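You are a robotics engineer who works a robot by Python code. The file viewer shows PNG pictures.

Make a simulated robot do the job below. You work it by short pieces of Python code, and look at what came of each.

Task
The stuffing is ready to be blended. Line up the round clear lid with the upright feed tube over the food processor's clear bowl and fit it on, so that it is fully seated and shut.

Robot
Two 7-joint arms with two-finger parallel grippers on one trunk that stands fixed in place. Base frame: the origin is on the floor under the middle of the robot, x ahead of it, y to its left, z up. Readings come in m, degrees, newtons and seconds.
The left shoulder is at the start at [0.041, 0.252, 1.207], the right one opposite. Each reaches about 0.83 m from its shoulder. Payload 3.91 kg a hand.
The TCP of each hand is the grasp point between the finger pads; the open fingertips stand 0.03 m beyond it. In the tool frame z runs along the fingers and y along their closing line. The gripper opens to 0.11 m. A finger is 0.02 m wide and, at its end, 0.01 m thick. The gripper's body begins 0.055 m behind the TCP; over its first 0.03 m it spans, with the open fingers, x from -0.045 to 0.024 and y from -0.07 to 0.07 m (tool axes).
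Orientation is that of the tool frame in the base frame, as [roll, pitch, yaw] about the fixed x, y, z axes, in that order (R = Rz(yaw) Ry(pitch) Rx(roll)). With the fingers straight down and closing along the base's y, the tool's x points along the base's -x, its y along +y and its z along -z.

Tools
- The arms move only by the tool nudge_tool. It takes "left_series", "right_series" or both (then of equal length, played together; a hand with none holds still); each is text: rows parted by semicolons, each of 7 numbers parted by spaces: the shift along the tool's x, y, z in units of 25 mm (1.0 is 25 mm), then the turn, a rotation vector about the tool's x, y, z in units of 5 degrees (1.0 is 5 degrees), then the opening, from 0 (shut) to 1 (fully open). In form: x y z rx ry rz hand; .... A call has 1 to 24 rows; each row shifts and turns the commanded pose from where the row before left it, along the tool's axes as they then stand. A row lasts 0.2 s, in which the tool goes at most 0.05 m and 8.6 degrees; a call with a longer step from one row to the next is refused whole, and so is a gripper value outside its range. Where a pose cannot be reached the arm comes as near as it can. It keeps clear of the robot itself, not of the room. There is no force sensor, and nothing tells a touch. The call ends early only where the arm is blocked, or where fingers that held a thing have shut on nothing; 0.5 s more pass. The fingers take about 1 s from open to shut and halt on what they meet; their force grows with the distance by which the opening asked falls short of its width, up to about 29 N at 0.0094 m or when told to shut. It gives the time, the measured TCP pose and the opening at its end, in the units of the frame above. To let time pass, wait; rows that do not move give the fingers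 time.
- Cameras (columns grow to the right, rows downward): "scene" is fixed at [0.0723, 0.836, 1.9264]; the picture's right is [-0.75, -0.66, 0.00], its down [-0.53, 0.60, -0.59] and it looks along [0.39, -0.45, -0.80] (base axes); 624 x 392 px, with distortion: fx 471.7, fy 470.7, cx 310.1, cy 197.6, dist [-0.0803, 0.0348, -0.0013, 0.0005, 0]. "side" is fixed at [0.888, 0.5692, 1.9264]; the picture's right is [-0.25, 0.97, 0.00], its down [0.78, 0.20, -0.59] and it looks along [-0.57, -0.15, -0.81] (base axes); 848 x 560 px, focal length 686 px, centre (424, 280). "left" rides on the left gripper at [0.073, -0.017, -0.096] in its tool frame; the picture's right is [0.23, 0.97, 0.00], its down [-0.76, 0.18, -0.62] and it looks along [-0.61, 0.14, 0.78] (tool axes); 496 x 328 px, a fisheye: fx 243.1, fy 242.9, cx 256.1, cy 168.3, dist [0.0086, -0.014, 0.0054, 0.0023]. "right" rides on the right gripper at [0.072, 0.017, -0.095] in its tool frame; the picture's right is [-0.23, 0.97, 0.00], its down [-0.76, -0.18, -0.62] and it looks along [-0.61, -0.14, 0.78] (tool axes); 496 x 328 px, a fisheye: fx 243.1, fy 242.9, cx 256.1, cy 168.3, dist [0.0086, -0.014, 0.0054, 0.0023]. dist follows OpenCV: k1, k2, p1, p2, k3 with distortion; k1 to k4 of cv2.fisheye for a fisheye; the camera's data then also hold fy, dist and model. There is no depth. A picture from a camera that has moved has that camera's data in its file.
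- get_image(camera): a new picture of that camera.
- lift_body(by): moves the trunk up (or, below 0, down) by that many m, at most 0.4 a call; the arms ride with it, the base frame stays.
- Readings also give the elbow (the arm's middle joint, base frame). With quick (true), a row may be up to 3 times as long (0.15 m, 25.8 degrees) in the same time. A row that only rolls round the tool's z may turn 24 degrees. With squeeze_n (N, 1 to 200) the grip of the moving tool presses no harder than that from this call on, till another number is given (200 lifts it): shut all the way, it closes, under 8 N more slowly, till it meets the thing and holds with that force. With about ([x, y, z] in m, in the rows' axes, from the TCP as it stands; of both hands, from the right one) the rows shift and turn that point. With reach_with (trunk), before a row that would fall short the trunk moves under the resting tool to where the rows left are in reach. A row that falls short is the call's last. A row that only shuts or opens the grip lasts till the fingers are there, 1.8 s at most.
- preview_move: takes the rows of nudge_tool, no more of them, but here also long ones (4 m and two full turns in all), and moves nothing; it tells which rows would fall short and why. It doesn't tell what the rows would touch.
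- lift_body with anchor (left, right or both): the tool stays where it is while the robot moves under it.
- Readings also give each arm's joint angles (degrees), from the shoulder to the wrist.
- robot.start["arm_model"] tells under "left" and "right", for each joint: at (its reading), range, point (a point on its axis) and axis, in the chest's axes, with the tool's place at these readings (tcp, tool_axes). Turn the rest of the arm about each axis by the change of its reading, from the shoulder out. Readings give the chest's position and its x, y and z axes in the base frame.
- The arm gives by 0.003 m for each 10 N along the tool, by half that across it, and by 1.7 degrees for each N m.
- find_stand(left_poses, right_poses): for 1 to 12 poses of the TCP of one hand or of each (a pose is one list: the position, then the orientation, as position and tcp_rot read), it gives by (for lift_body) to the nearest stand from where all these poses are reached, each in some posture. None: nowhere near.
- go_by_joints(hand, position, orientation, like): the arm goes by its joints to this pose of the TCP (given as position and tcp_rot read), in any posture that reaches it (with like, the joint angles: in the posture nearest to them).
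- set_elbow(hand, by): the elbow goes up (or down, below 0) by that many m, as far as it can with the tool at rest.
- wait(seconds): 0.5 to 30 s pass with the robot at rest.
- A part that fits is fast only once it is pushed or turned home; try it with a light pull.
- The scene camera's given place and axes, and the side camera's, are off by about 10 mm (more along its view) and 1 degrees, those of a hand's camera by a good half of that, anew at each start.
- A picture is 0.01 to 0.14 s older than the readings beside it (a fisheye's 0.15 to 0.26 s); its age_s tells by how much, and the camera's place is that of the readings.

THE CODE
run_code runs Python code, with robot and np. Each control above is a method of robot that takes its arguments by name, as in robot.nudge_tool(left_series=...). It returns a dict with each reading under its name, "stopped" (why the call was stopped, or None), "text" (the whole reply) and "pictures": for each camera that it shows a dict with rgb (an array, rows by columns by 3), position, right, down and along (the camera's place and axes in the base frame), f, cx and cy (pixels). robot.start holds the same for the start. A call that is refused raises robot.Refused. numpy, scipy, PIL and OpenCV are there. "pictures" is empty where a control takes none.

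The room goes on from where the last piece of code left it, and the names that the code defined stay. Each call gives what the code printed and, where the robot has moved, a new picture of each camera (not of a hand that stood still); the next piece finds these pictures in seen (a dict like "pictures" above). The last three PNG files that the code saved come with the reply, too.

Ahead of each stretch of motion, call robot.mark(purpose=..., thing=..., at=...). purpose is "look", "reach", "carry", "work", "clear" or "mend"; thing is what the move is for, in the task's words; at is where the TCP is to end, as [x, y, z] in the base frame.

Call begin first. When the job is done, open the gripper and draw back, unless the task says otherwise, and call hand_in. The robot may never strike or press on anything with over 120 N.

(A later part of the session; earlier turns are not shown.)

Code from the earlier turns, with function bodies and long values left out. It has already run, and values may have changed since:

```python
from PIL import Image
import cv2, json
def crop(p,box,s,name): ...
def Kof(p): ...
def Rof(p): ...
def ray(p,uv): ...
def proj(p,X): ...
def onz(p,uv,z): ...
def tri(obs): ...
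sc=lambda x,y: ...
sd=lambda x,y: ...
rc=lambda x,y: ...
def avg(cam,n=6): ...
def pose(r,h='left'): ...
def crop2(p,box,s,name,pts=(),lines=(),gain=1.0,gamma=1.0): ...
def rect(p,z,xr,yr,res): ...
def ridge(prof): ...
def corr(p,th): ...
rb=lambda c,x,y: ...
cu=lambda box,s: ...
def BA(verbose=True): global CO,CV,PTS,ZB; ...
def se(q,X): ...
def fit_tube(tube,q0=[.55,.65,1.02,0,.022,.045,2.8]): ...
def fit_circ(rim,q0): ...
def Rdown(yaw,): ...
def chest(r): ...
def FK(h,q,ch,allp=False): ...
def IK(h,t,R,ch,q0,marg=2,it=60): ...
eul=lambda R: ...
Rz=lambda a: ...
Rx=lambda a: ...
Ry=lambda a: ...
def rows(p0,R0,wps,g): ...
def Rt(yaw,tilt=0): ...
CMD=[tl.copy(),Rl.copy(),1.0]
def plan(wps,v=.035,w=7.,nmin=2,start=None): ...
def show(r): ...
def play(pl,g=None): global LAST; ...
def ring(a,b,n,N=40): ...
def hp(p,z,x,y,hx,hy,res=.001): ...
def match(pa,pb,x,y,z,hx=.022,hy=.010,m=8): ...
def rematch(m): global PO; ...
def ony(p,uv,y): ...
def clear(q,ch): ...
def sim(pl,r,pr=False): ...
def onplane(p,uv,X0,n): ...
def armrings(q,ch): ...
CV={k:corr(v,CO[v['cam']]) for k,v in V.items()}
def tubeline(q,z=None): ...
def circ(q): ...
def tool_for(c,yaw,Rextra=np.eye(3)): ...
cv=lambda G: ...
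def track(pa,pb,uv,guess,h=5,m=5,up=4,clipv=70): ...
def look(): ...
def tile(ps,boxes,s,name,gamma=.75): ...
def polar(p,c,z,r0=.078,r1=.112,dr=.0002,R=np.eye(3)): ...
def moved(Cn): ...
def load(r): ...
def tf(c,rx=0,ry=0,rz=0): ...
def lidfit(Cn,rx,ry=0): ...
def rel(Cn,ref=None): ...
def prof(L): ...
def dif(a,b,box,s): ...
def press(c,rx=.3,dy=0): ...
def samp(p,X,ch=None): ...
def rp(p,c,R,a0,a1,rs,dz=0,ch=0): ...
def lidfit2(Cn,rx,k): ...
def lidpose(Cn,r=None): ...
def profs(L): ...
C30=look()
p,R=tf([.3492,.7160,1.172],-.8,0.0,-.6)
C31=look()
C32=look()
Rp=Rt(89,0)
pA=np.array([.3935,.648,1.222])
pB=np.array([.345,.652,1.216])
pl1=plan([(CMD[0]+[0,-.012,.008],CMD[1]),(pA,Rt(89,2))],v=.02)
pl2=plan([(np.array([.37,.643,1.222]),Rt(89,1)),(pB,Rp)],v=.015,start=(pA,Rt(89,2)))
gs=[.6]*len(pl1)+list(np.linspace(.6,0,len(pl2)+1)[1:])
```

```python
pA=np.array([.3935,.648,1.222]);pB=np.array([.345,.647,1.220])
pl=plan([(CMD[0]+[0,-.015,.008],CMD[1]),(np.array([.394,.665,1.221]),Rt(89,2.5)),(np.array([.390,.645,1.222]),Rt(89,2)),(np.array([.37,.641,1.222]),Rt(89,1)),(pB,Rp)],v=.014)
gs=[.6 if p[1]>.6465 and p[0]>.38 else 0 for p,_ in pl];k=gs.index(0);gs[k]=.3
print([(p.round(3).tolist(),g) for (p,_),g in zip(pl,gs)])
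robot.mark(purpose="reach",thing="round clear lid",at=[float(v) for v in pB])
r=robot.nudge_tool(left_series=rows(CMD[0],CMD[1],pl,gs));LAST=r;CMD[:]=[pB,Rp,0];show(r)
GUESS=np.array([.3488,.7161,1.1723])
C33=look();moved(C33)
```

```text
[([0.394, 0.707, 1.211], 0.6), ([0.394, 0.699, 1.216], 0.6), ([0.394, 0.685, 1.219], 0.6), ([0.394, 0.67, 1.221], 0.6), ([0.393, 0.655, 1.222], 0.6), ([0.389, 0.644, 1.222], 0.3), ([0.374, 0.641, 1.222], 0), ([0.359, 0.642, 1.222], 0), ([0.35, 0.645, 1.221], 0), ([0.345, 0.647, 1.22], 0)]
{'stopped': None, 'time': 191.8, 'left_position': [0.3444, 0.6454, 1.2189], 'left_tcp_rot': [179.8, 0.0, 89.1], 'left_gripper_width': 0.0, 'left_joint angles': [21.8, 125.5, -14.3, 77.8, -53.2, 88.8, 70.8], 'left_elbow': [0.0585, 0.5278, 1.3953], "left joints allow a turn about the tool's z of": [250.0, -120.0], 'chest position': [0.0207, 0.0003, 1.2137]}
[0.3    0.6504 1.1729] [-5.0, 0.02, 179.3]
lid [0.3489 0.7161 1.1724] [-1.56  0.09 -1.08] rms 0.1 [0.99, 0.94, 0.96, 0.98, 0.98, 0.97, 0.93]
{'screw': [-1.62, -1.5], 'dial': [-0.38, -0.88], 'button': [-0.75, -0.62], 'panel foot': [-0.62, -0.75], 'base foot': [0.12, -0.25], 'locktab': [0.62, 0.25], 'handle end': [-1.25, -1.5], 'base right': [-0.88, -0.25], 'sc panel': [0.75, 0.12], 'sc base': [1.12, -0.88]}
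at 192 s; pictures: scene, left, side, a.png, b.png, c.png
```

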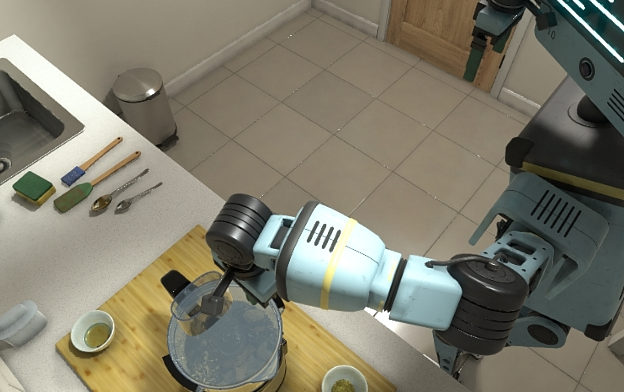

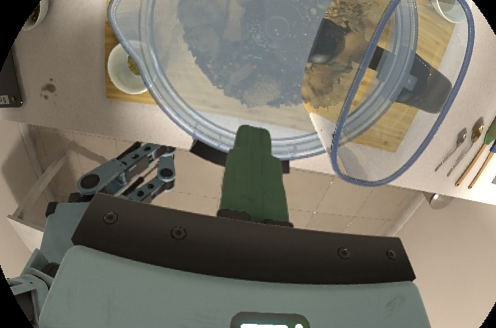

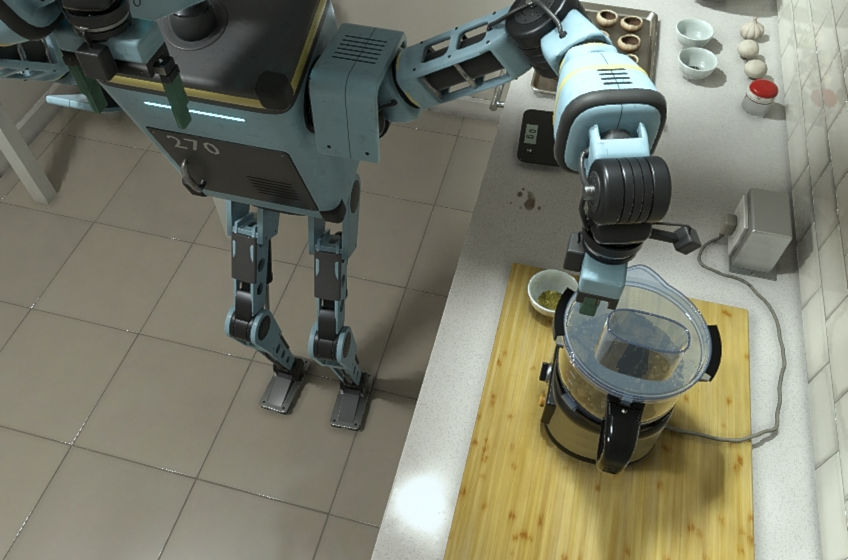

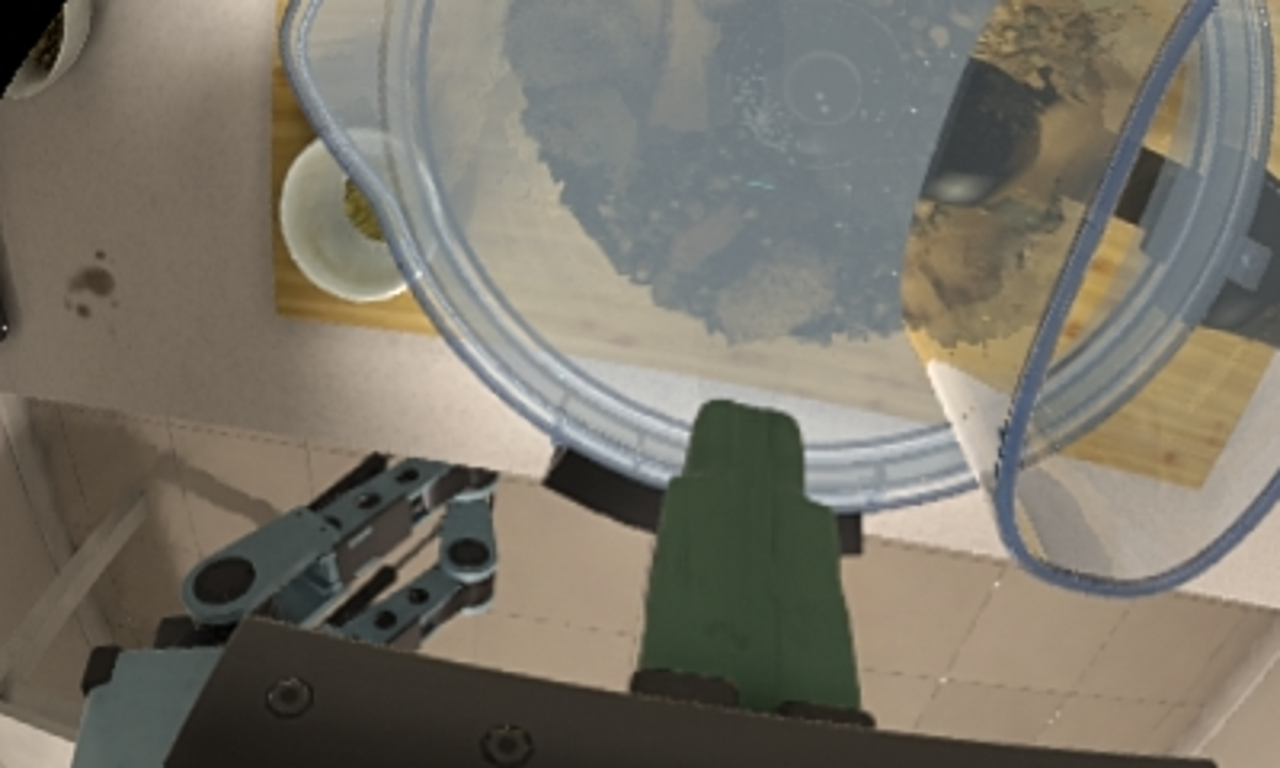

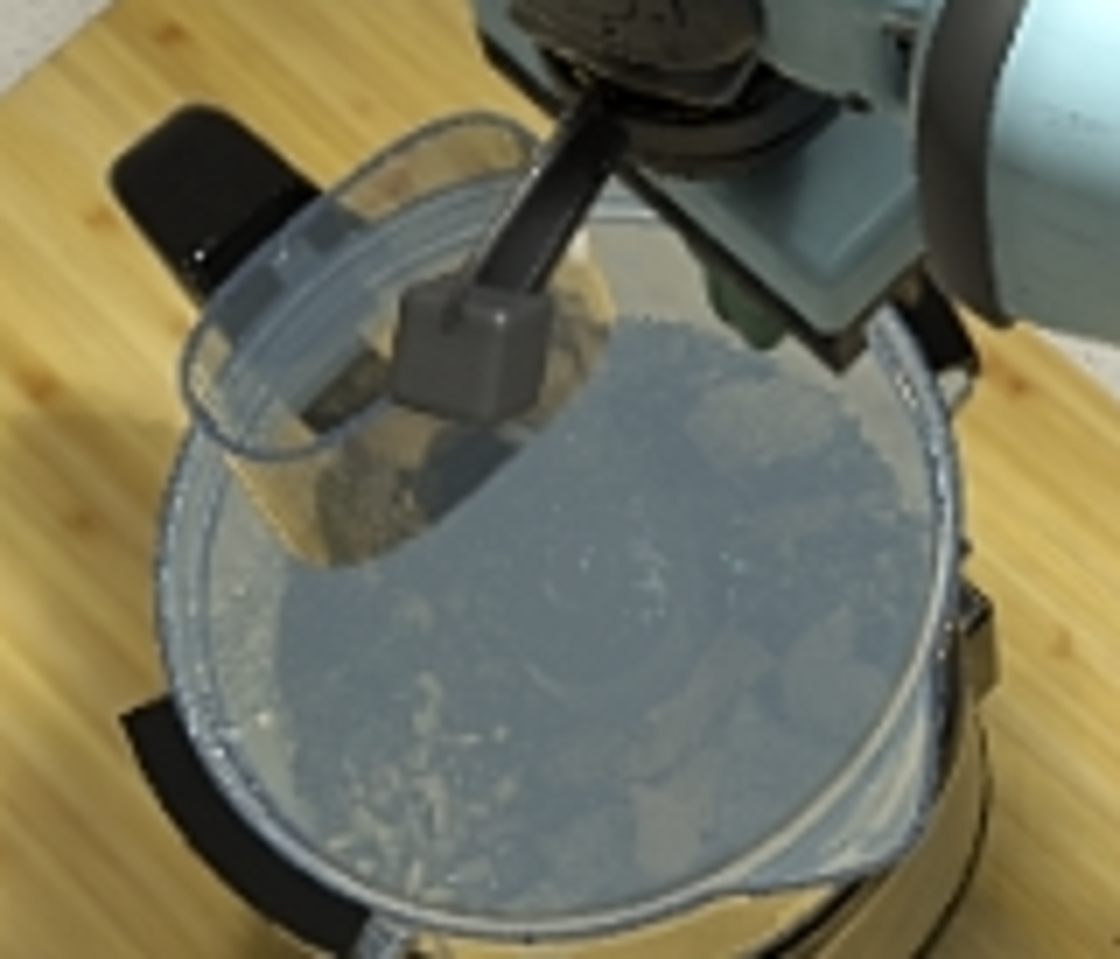

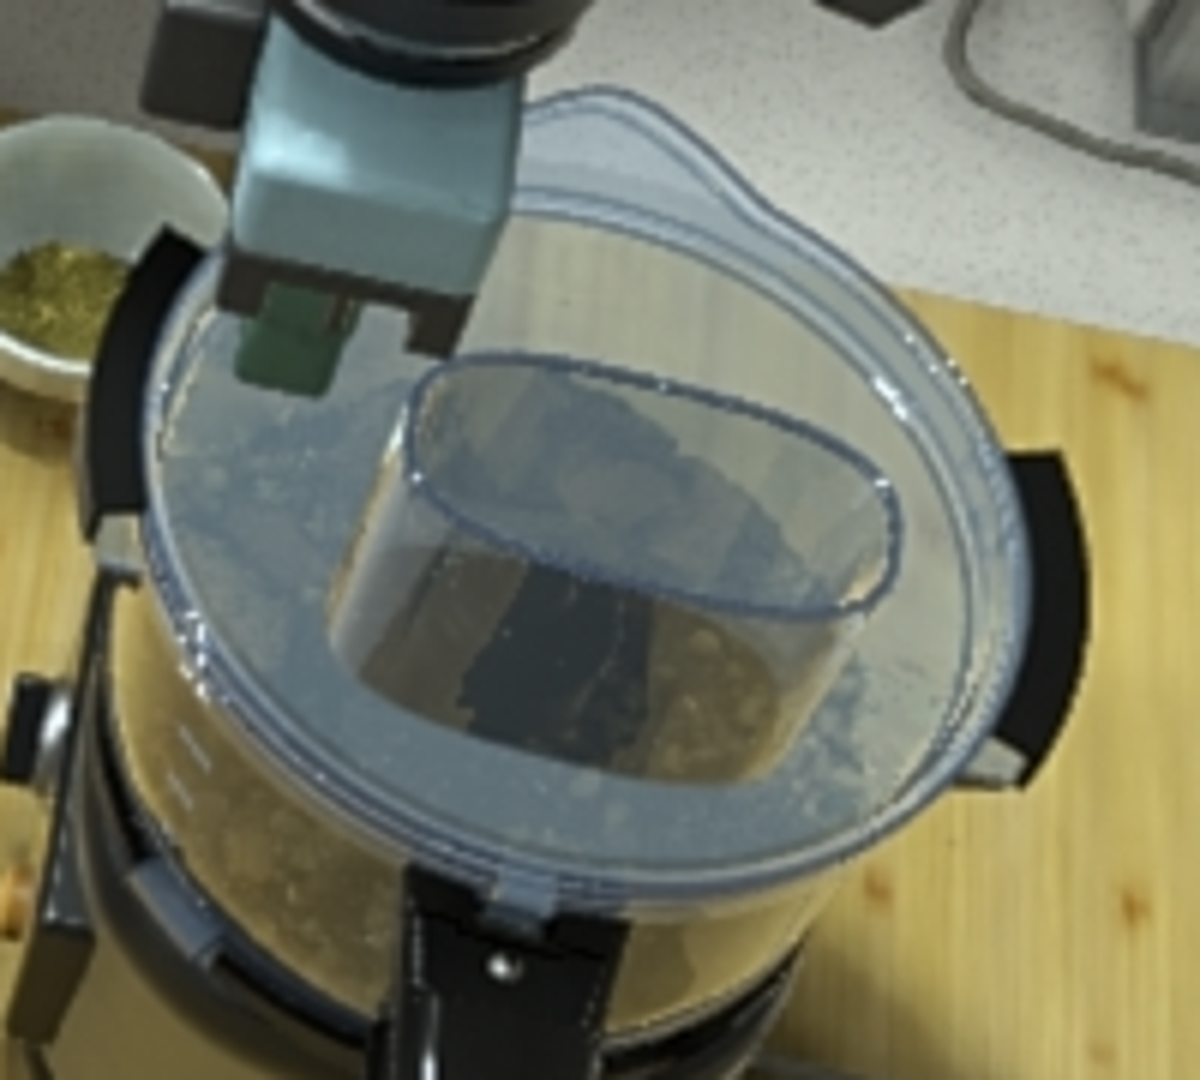

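```python
pC=np.array([.346,.6545,1.209]);pD=np.array([.346,.6565,1.200])
robot.mark(purpose="work",thing="round clear lid",at=[.346,.654,1.202])
play(plan([(pC,Rp)],v=.006,nmin=3)+plan([(pD,Rp)],v=.003,nmin=3,start=(pC,Rp)))
C34=look();moved(C34)
```

```text
{'stopped': None, 'time': 193.4, 'left_position': [0.3444, 0.6559, 1.2016], 'left_tcp_rot': [179.8, 0.0, 89.0], 'left_gripper_width': 0.0, 'left_joint angles': [21.0, 124.0, -15.1, 77.1, -54.2, 87.3, 69.9], 'left_elbow': [0.0603, 0.5324, 1.3854], "left joints allow a turn about the tool's z of": [250.0, -120.0], 'chest position': [0.0215, -0.002, 1.2149]}
err mm [-1.6 -0.6  1.6] deg [-0.  -0.2 -0. ]
[0.3    0.661  1.1556] [-5.0, 0.02, 179.2]
lid [0.3484 0.7162 1.1716] [-1.22  0.01 -1.29] rms 0.14 [1.0, 0.94, 0.96, 0.98, 0.98, 0.8, 0.93]
{'screw': [-1.62, -1.62], 'dial': [-0.5, -0.62], 'button': [-0.75, -0.62], 'panel foot': [-0.62, -0.75], 'base foot': [-1.0, -0.88], 'locktab': [0.0, -0.38], 'handle end': [-1.75, -1.38], 'base right': [-0.75, -0.38], 'sc panel': [0.75, 0.12], 'sc base': [1.0, -0.75]}
at 197 s; pictures: scene, left, side, a.png, b.png, c.png
```

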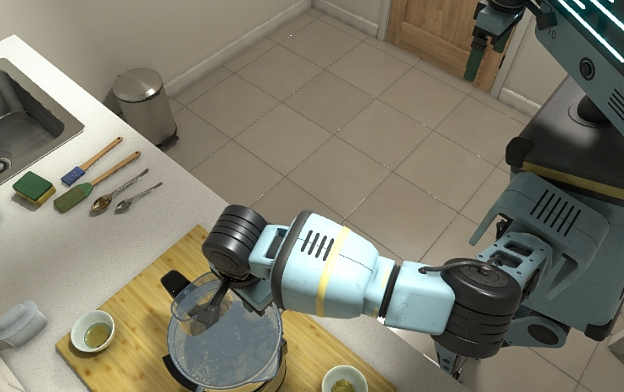

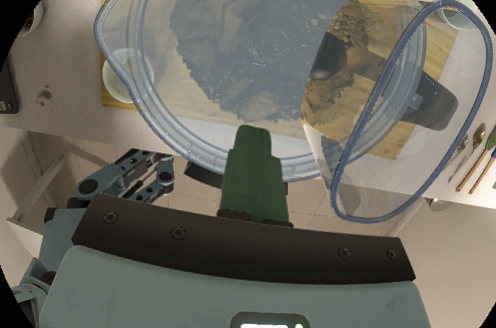

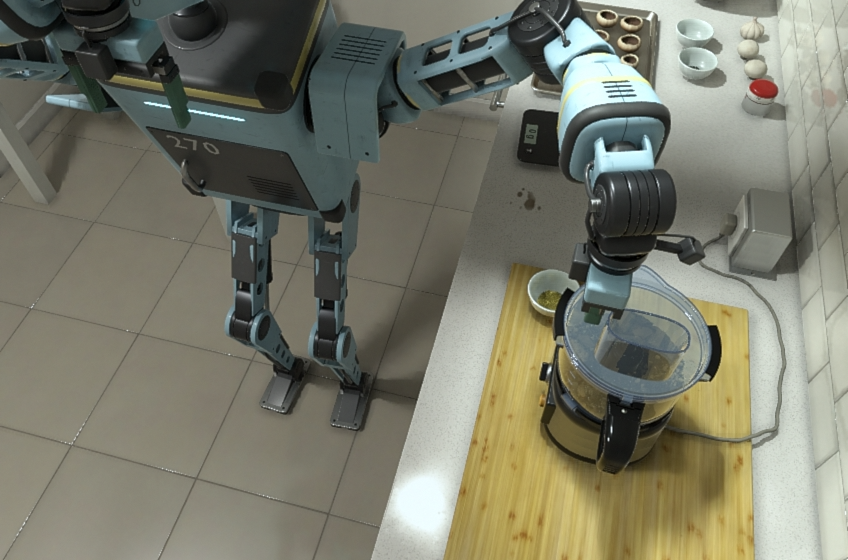

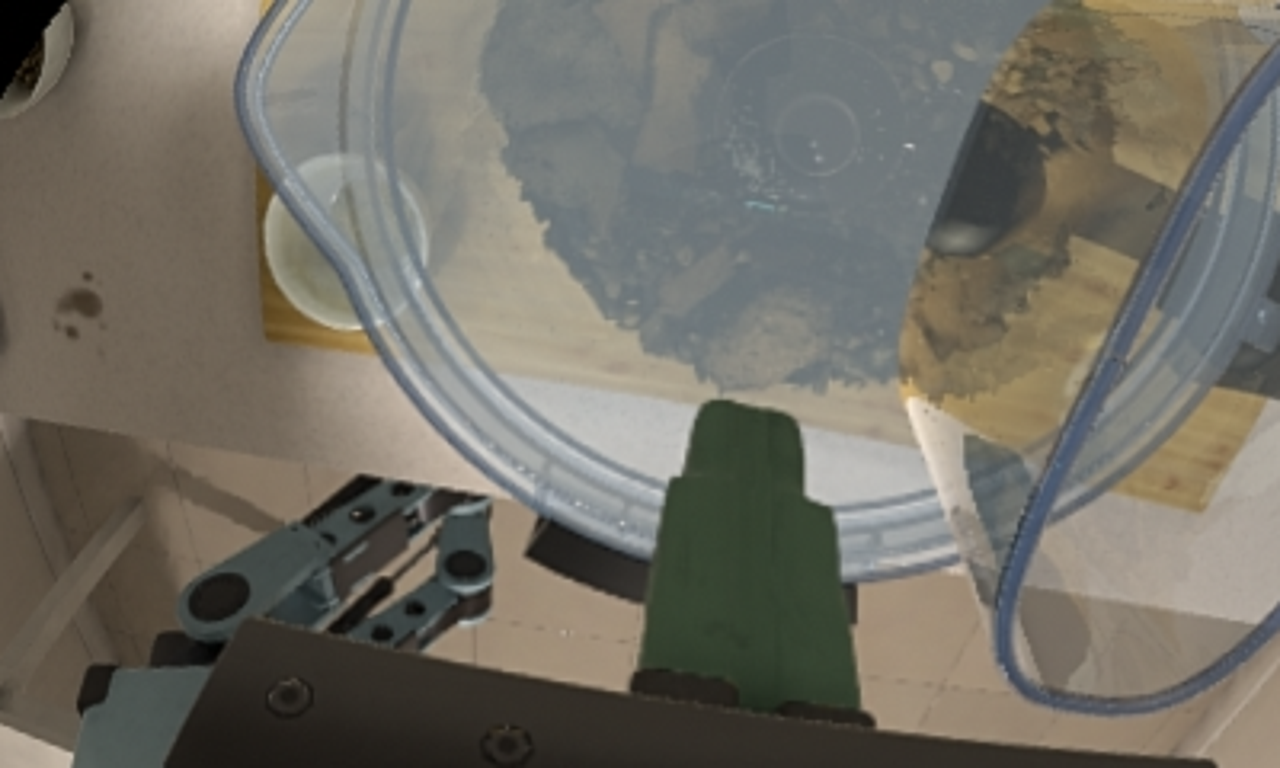

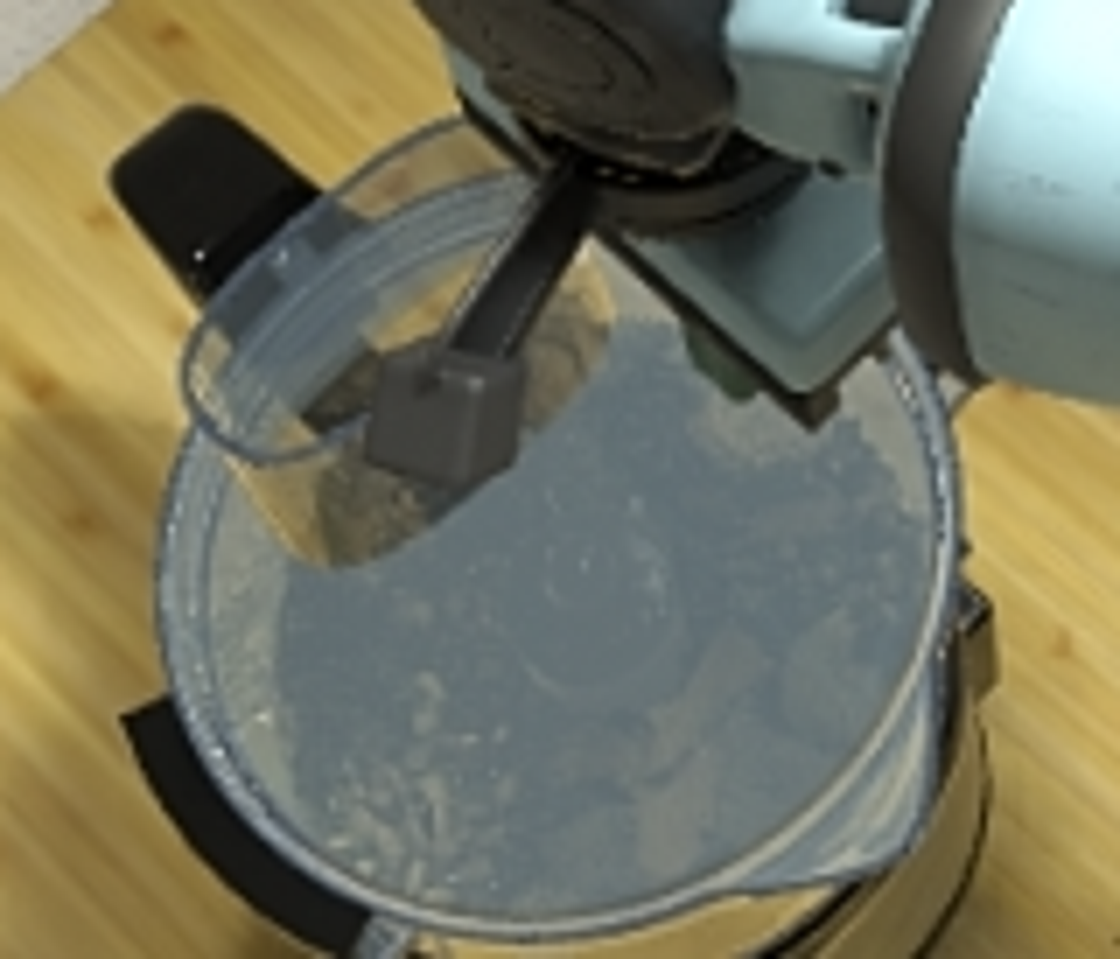

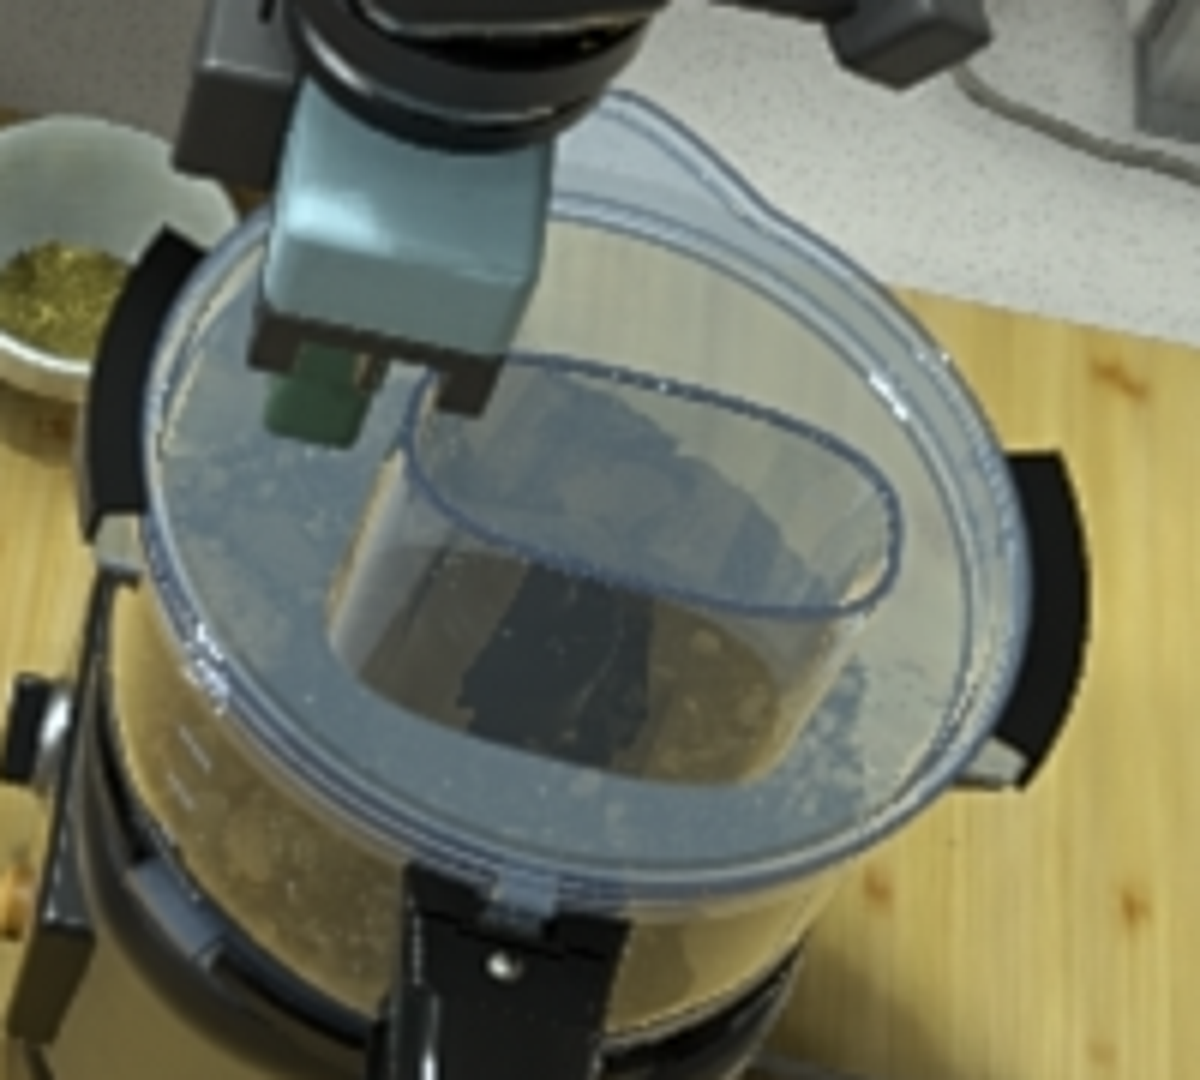

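```python
pD=np.array([.3465,.659,1.190])
play(plan([(pD,Rp)],v=.003,nmin=3))
GUESS=np.array([.3484,.7161,1.171])
C35=look();moved(C35)
```

```text
{'stopped': None, 'time': 202.4, 'left_position': [0.3446, 0.6562, 1.2012], 'left_tcp_rot': [179.7, 0.1, 89.0], 'left_gripper_width': 0.0, 'left_joint angles': [20.3, 123.7, -14.8, 76.4, -54.1, 87.4, 69.5], 'left_elbow': [0.0631, 0.5326, 1.3889], "left joints allow a turn about the tool's z of": [250.0, -120.0], 'chest position': [0.0194, -0.0024, 1.2138]}
err mm [-1.9 -2.8 11.2] deg [-0.11 -0.3   0.  ]
[0.3003 0.6612 1.1551] [-4.9, 0.12, 179.2]
lid [0.3492 0.7162 1.1721] [-1.67  0.13 -0.93] rms 0.09 [0.99, 0.94, 0.98, 0.98, 0.98, 0.79, 0.93]
{'screw': [-1.38, -1.5], 'dial': [-0.5, -0.62], 'button': [-0.75, -0.5], 'panel foot': [-0.62, -0.75], 'base foot': [-1.0, -0.88], 'locktab': [0.0, -0.25], 'handle end': [-1.0, -1.38], 'base right': [-0.62, -0.38], 'sc panel': [0.62, 0.12], 'sc base': [0.25, 1.0]}
at 206 s; pictures: scene, side, a.png, b.png, c.png
```

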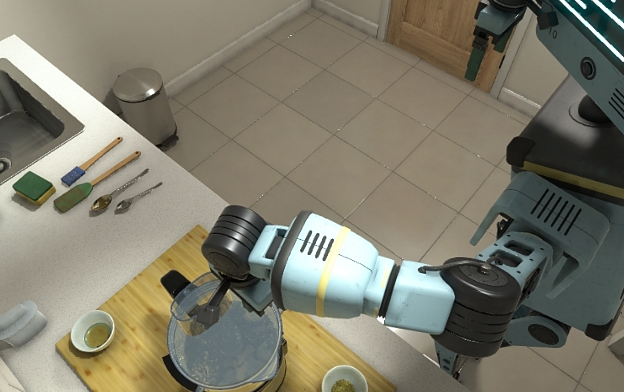

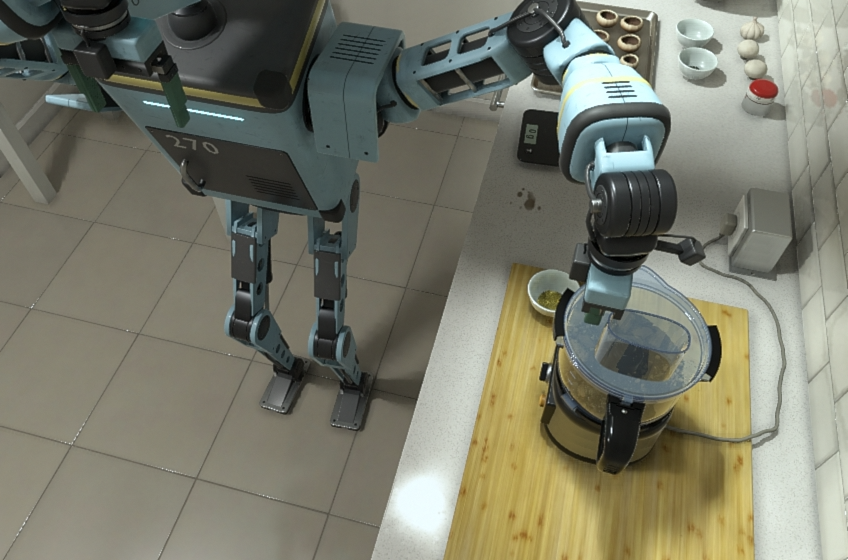

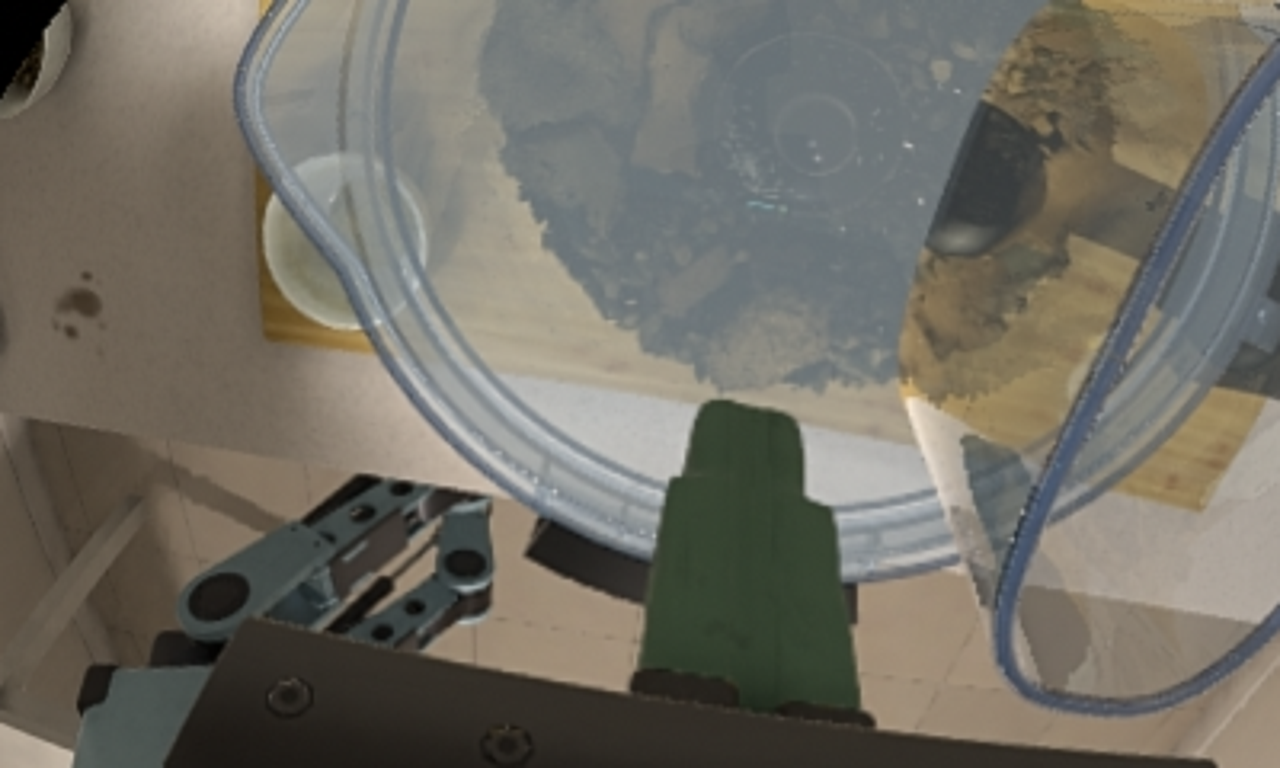

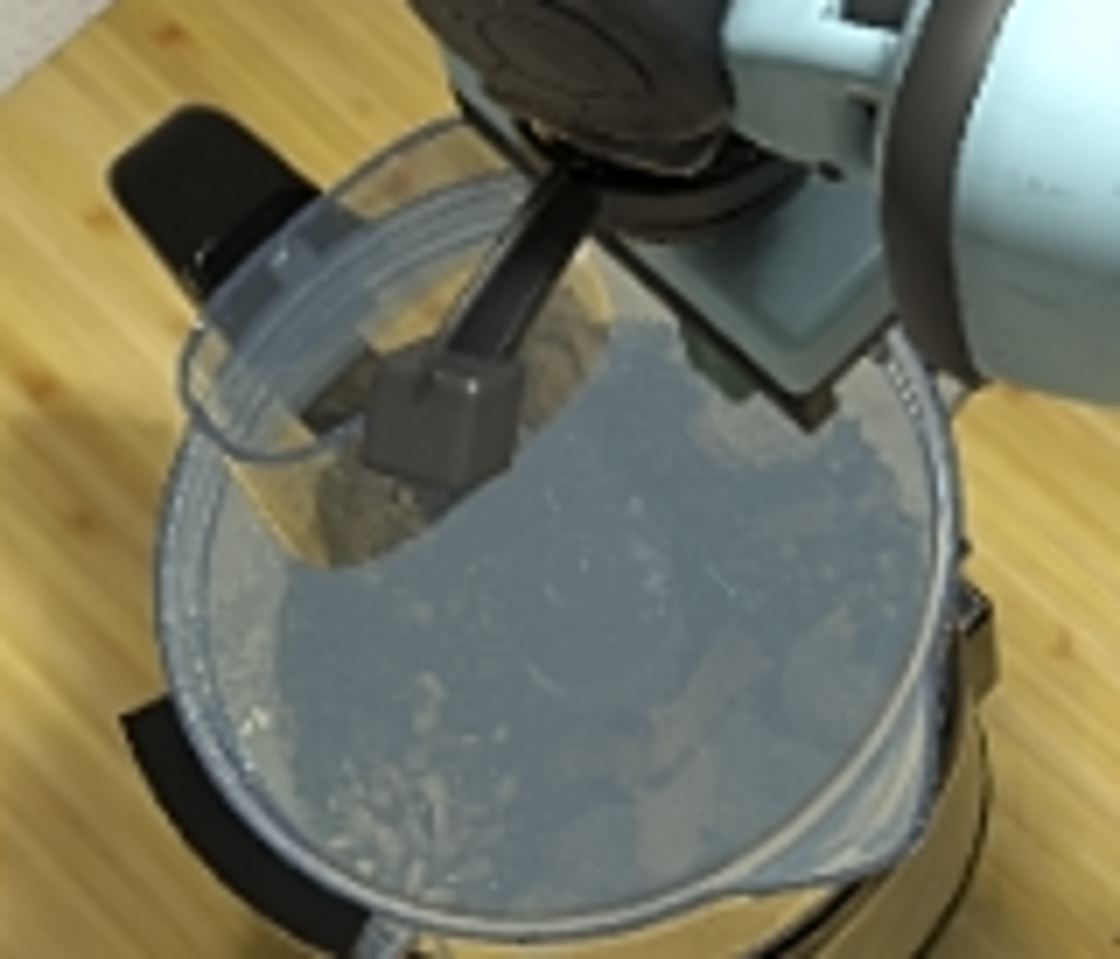

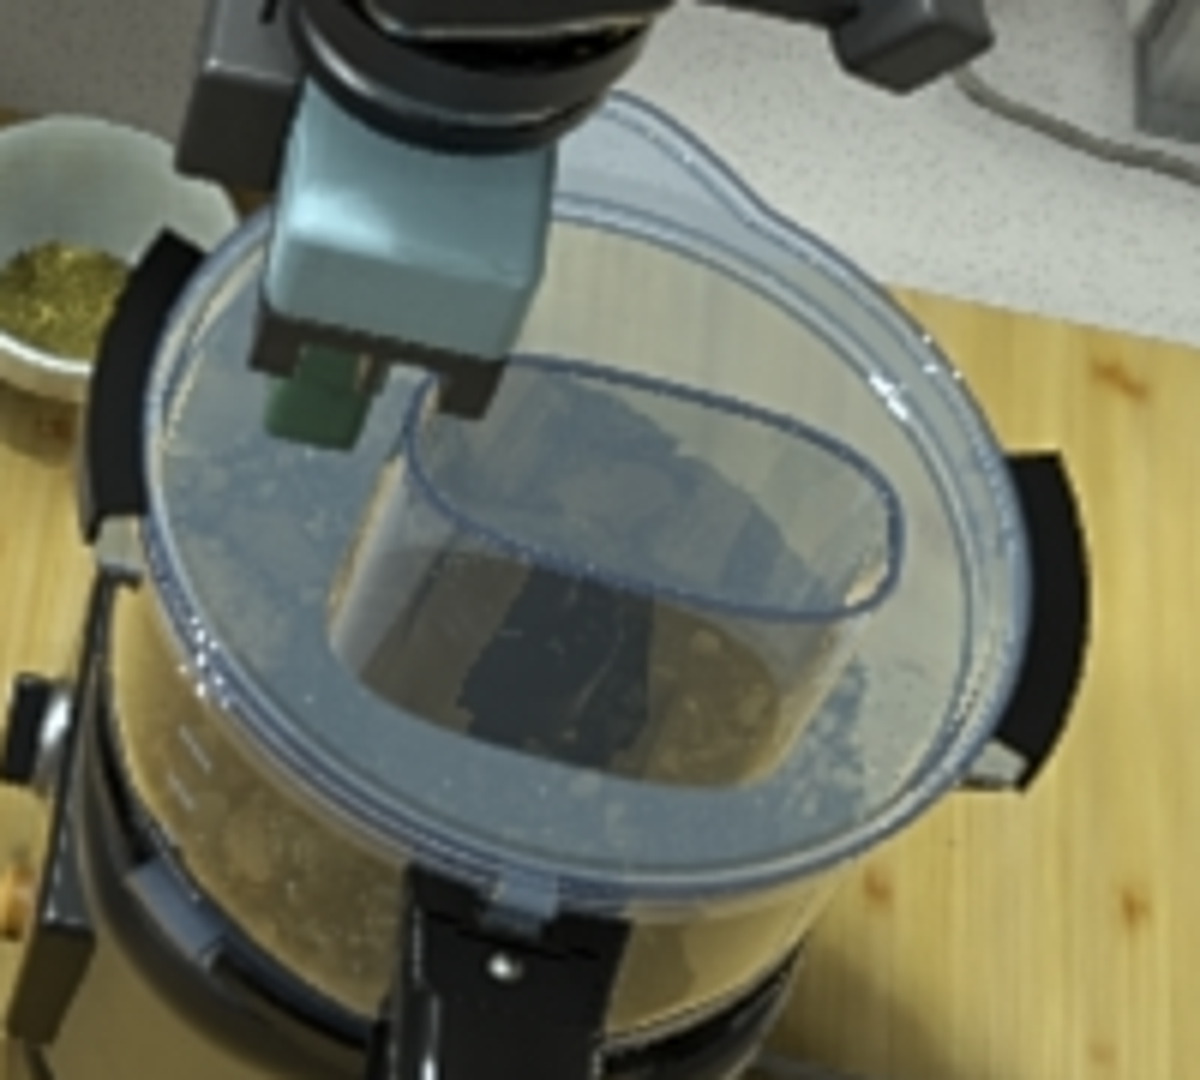

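```python
def big(p,s=2.4,g=.75):
    a=np.clip((p['rgb']/255.)**g*255,0,255).astype(np.uint8);return cv2.resize(a,None,fx=s,fy=s,interpolation=cv2.INTER_CUBIC)
Image.fromarray(np.vstack([big(CV['left1']),big(CV['left2'])])).save('a.png')
Image.fromarray(np.vstack([big(CV['left5']),big(CV['left6'])])).save('b.png')
crop2(CV['side0'],(520,240,760,500),5,'c.png',gamma=.7)
```

```text
at 206 s; pictures: a.png, b.png, c.png
```

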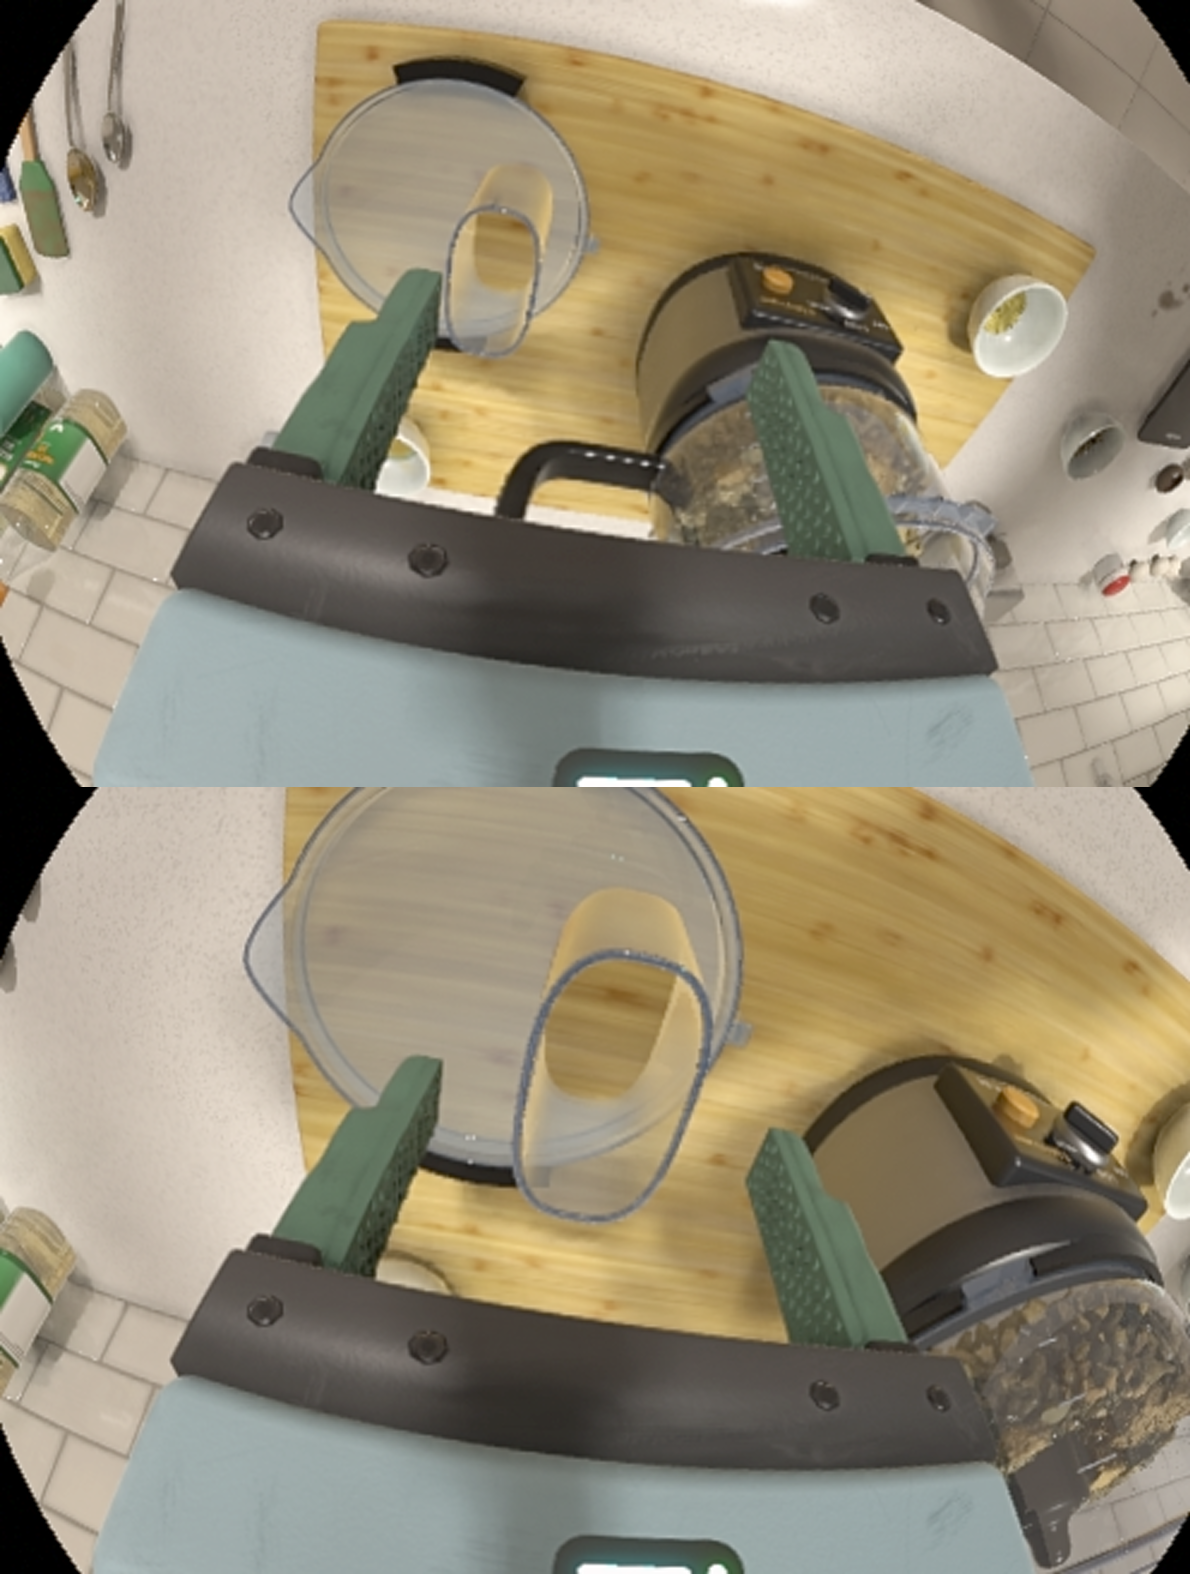

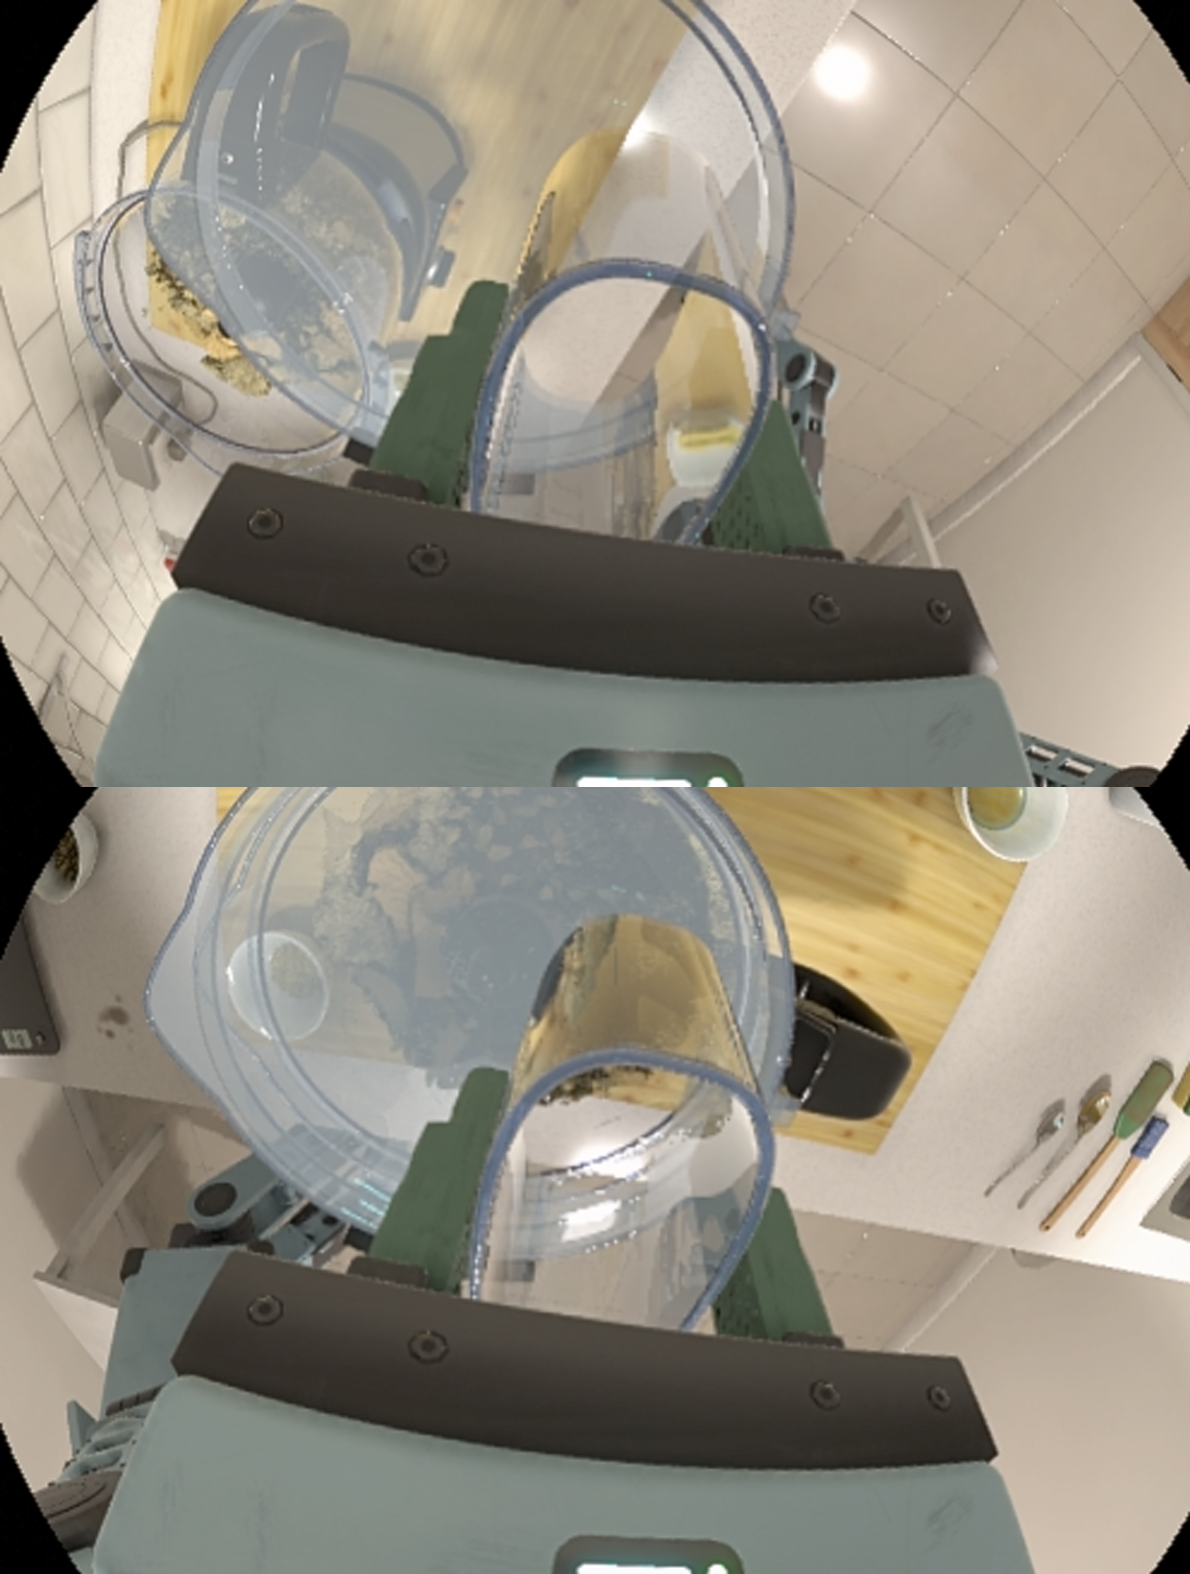

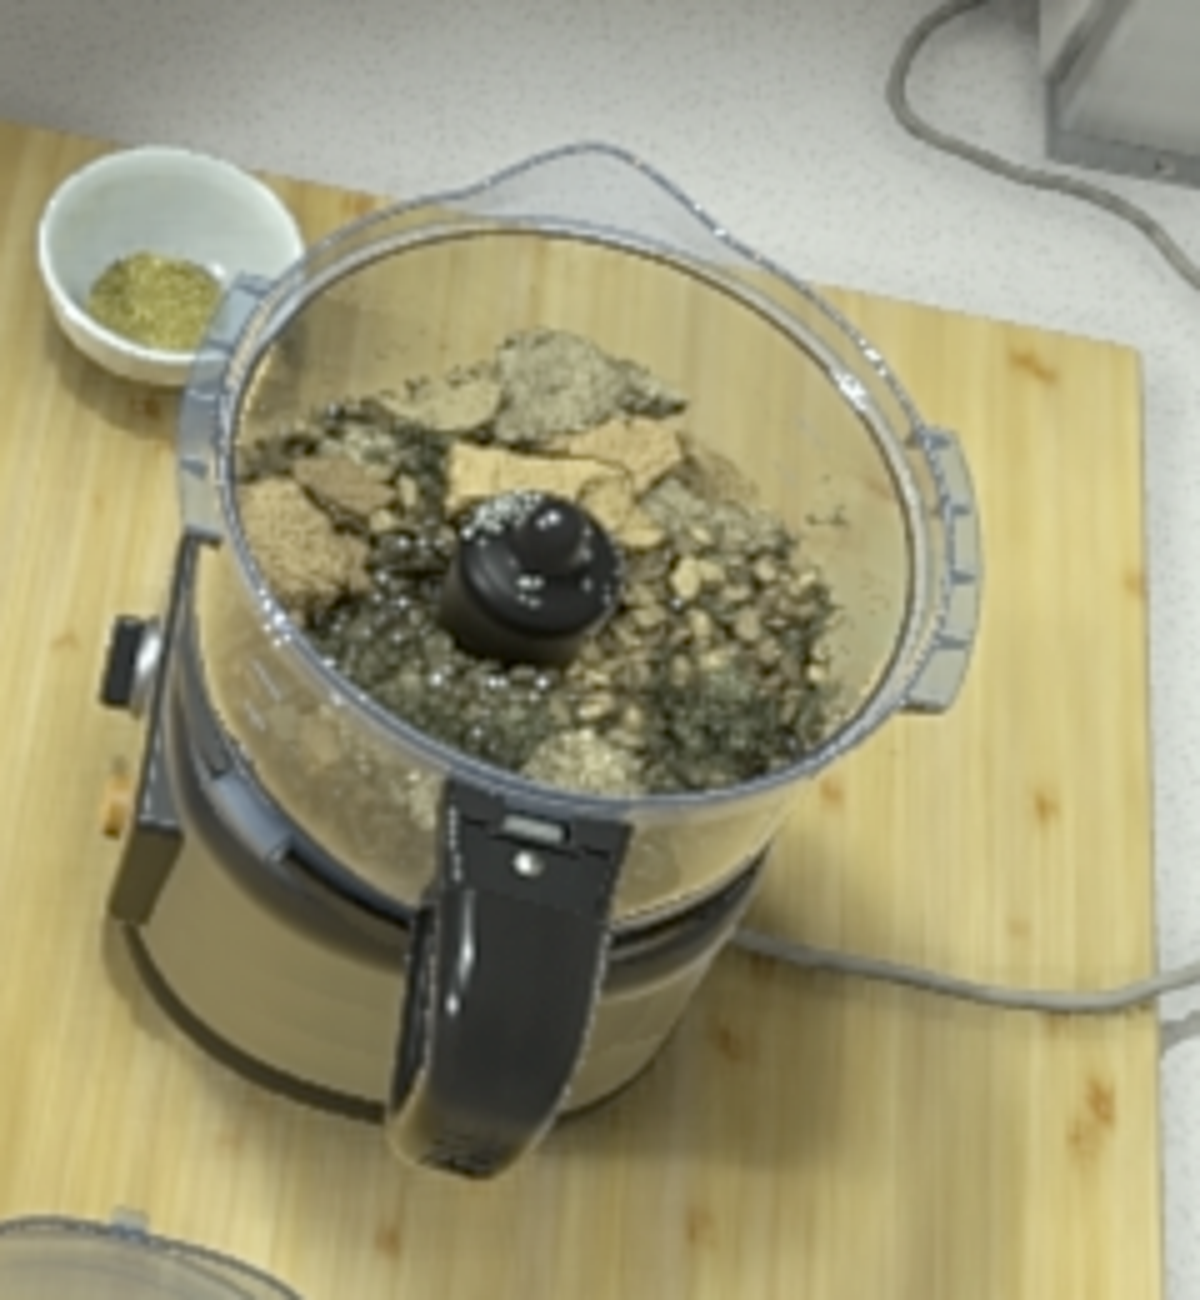

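```python
def cr(p,box,s,g=.8,st=True):
    a=p['rgb'][box[1]:box[3],box[0]:box[2]].astype(float)
    a=(a/255.)**g
    if st: lo,hi=np.percentile(a,[.5,99.5]);a=(a-lo)/(hi-lo)
    return cv2.resize(np.clip(a*255,0,255).astype(np.uint8),None,fx=s,fy=s,interpolation=cv2.INTER_LANCZOS4)
Image.fromarray(cr(CV['left1'],(360,195,430,240),16)).save('a.png')
Image.fromarray(np.hstack([cr(CV['side0'],(548,288,588,358),14),cr(CV['side0'],(688,318,728,388),14)])).save('b.png')
Image.fromarray(cr(CV['scene0'],(150,260,300,392),8)).save('c.png')
```

```text
at 206 s; pictures: a.png, b.png, c.png
```

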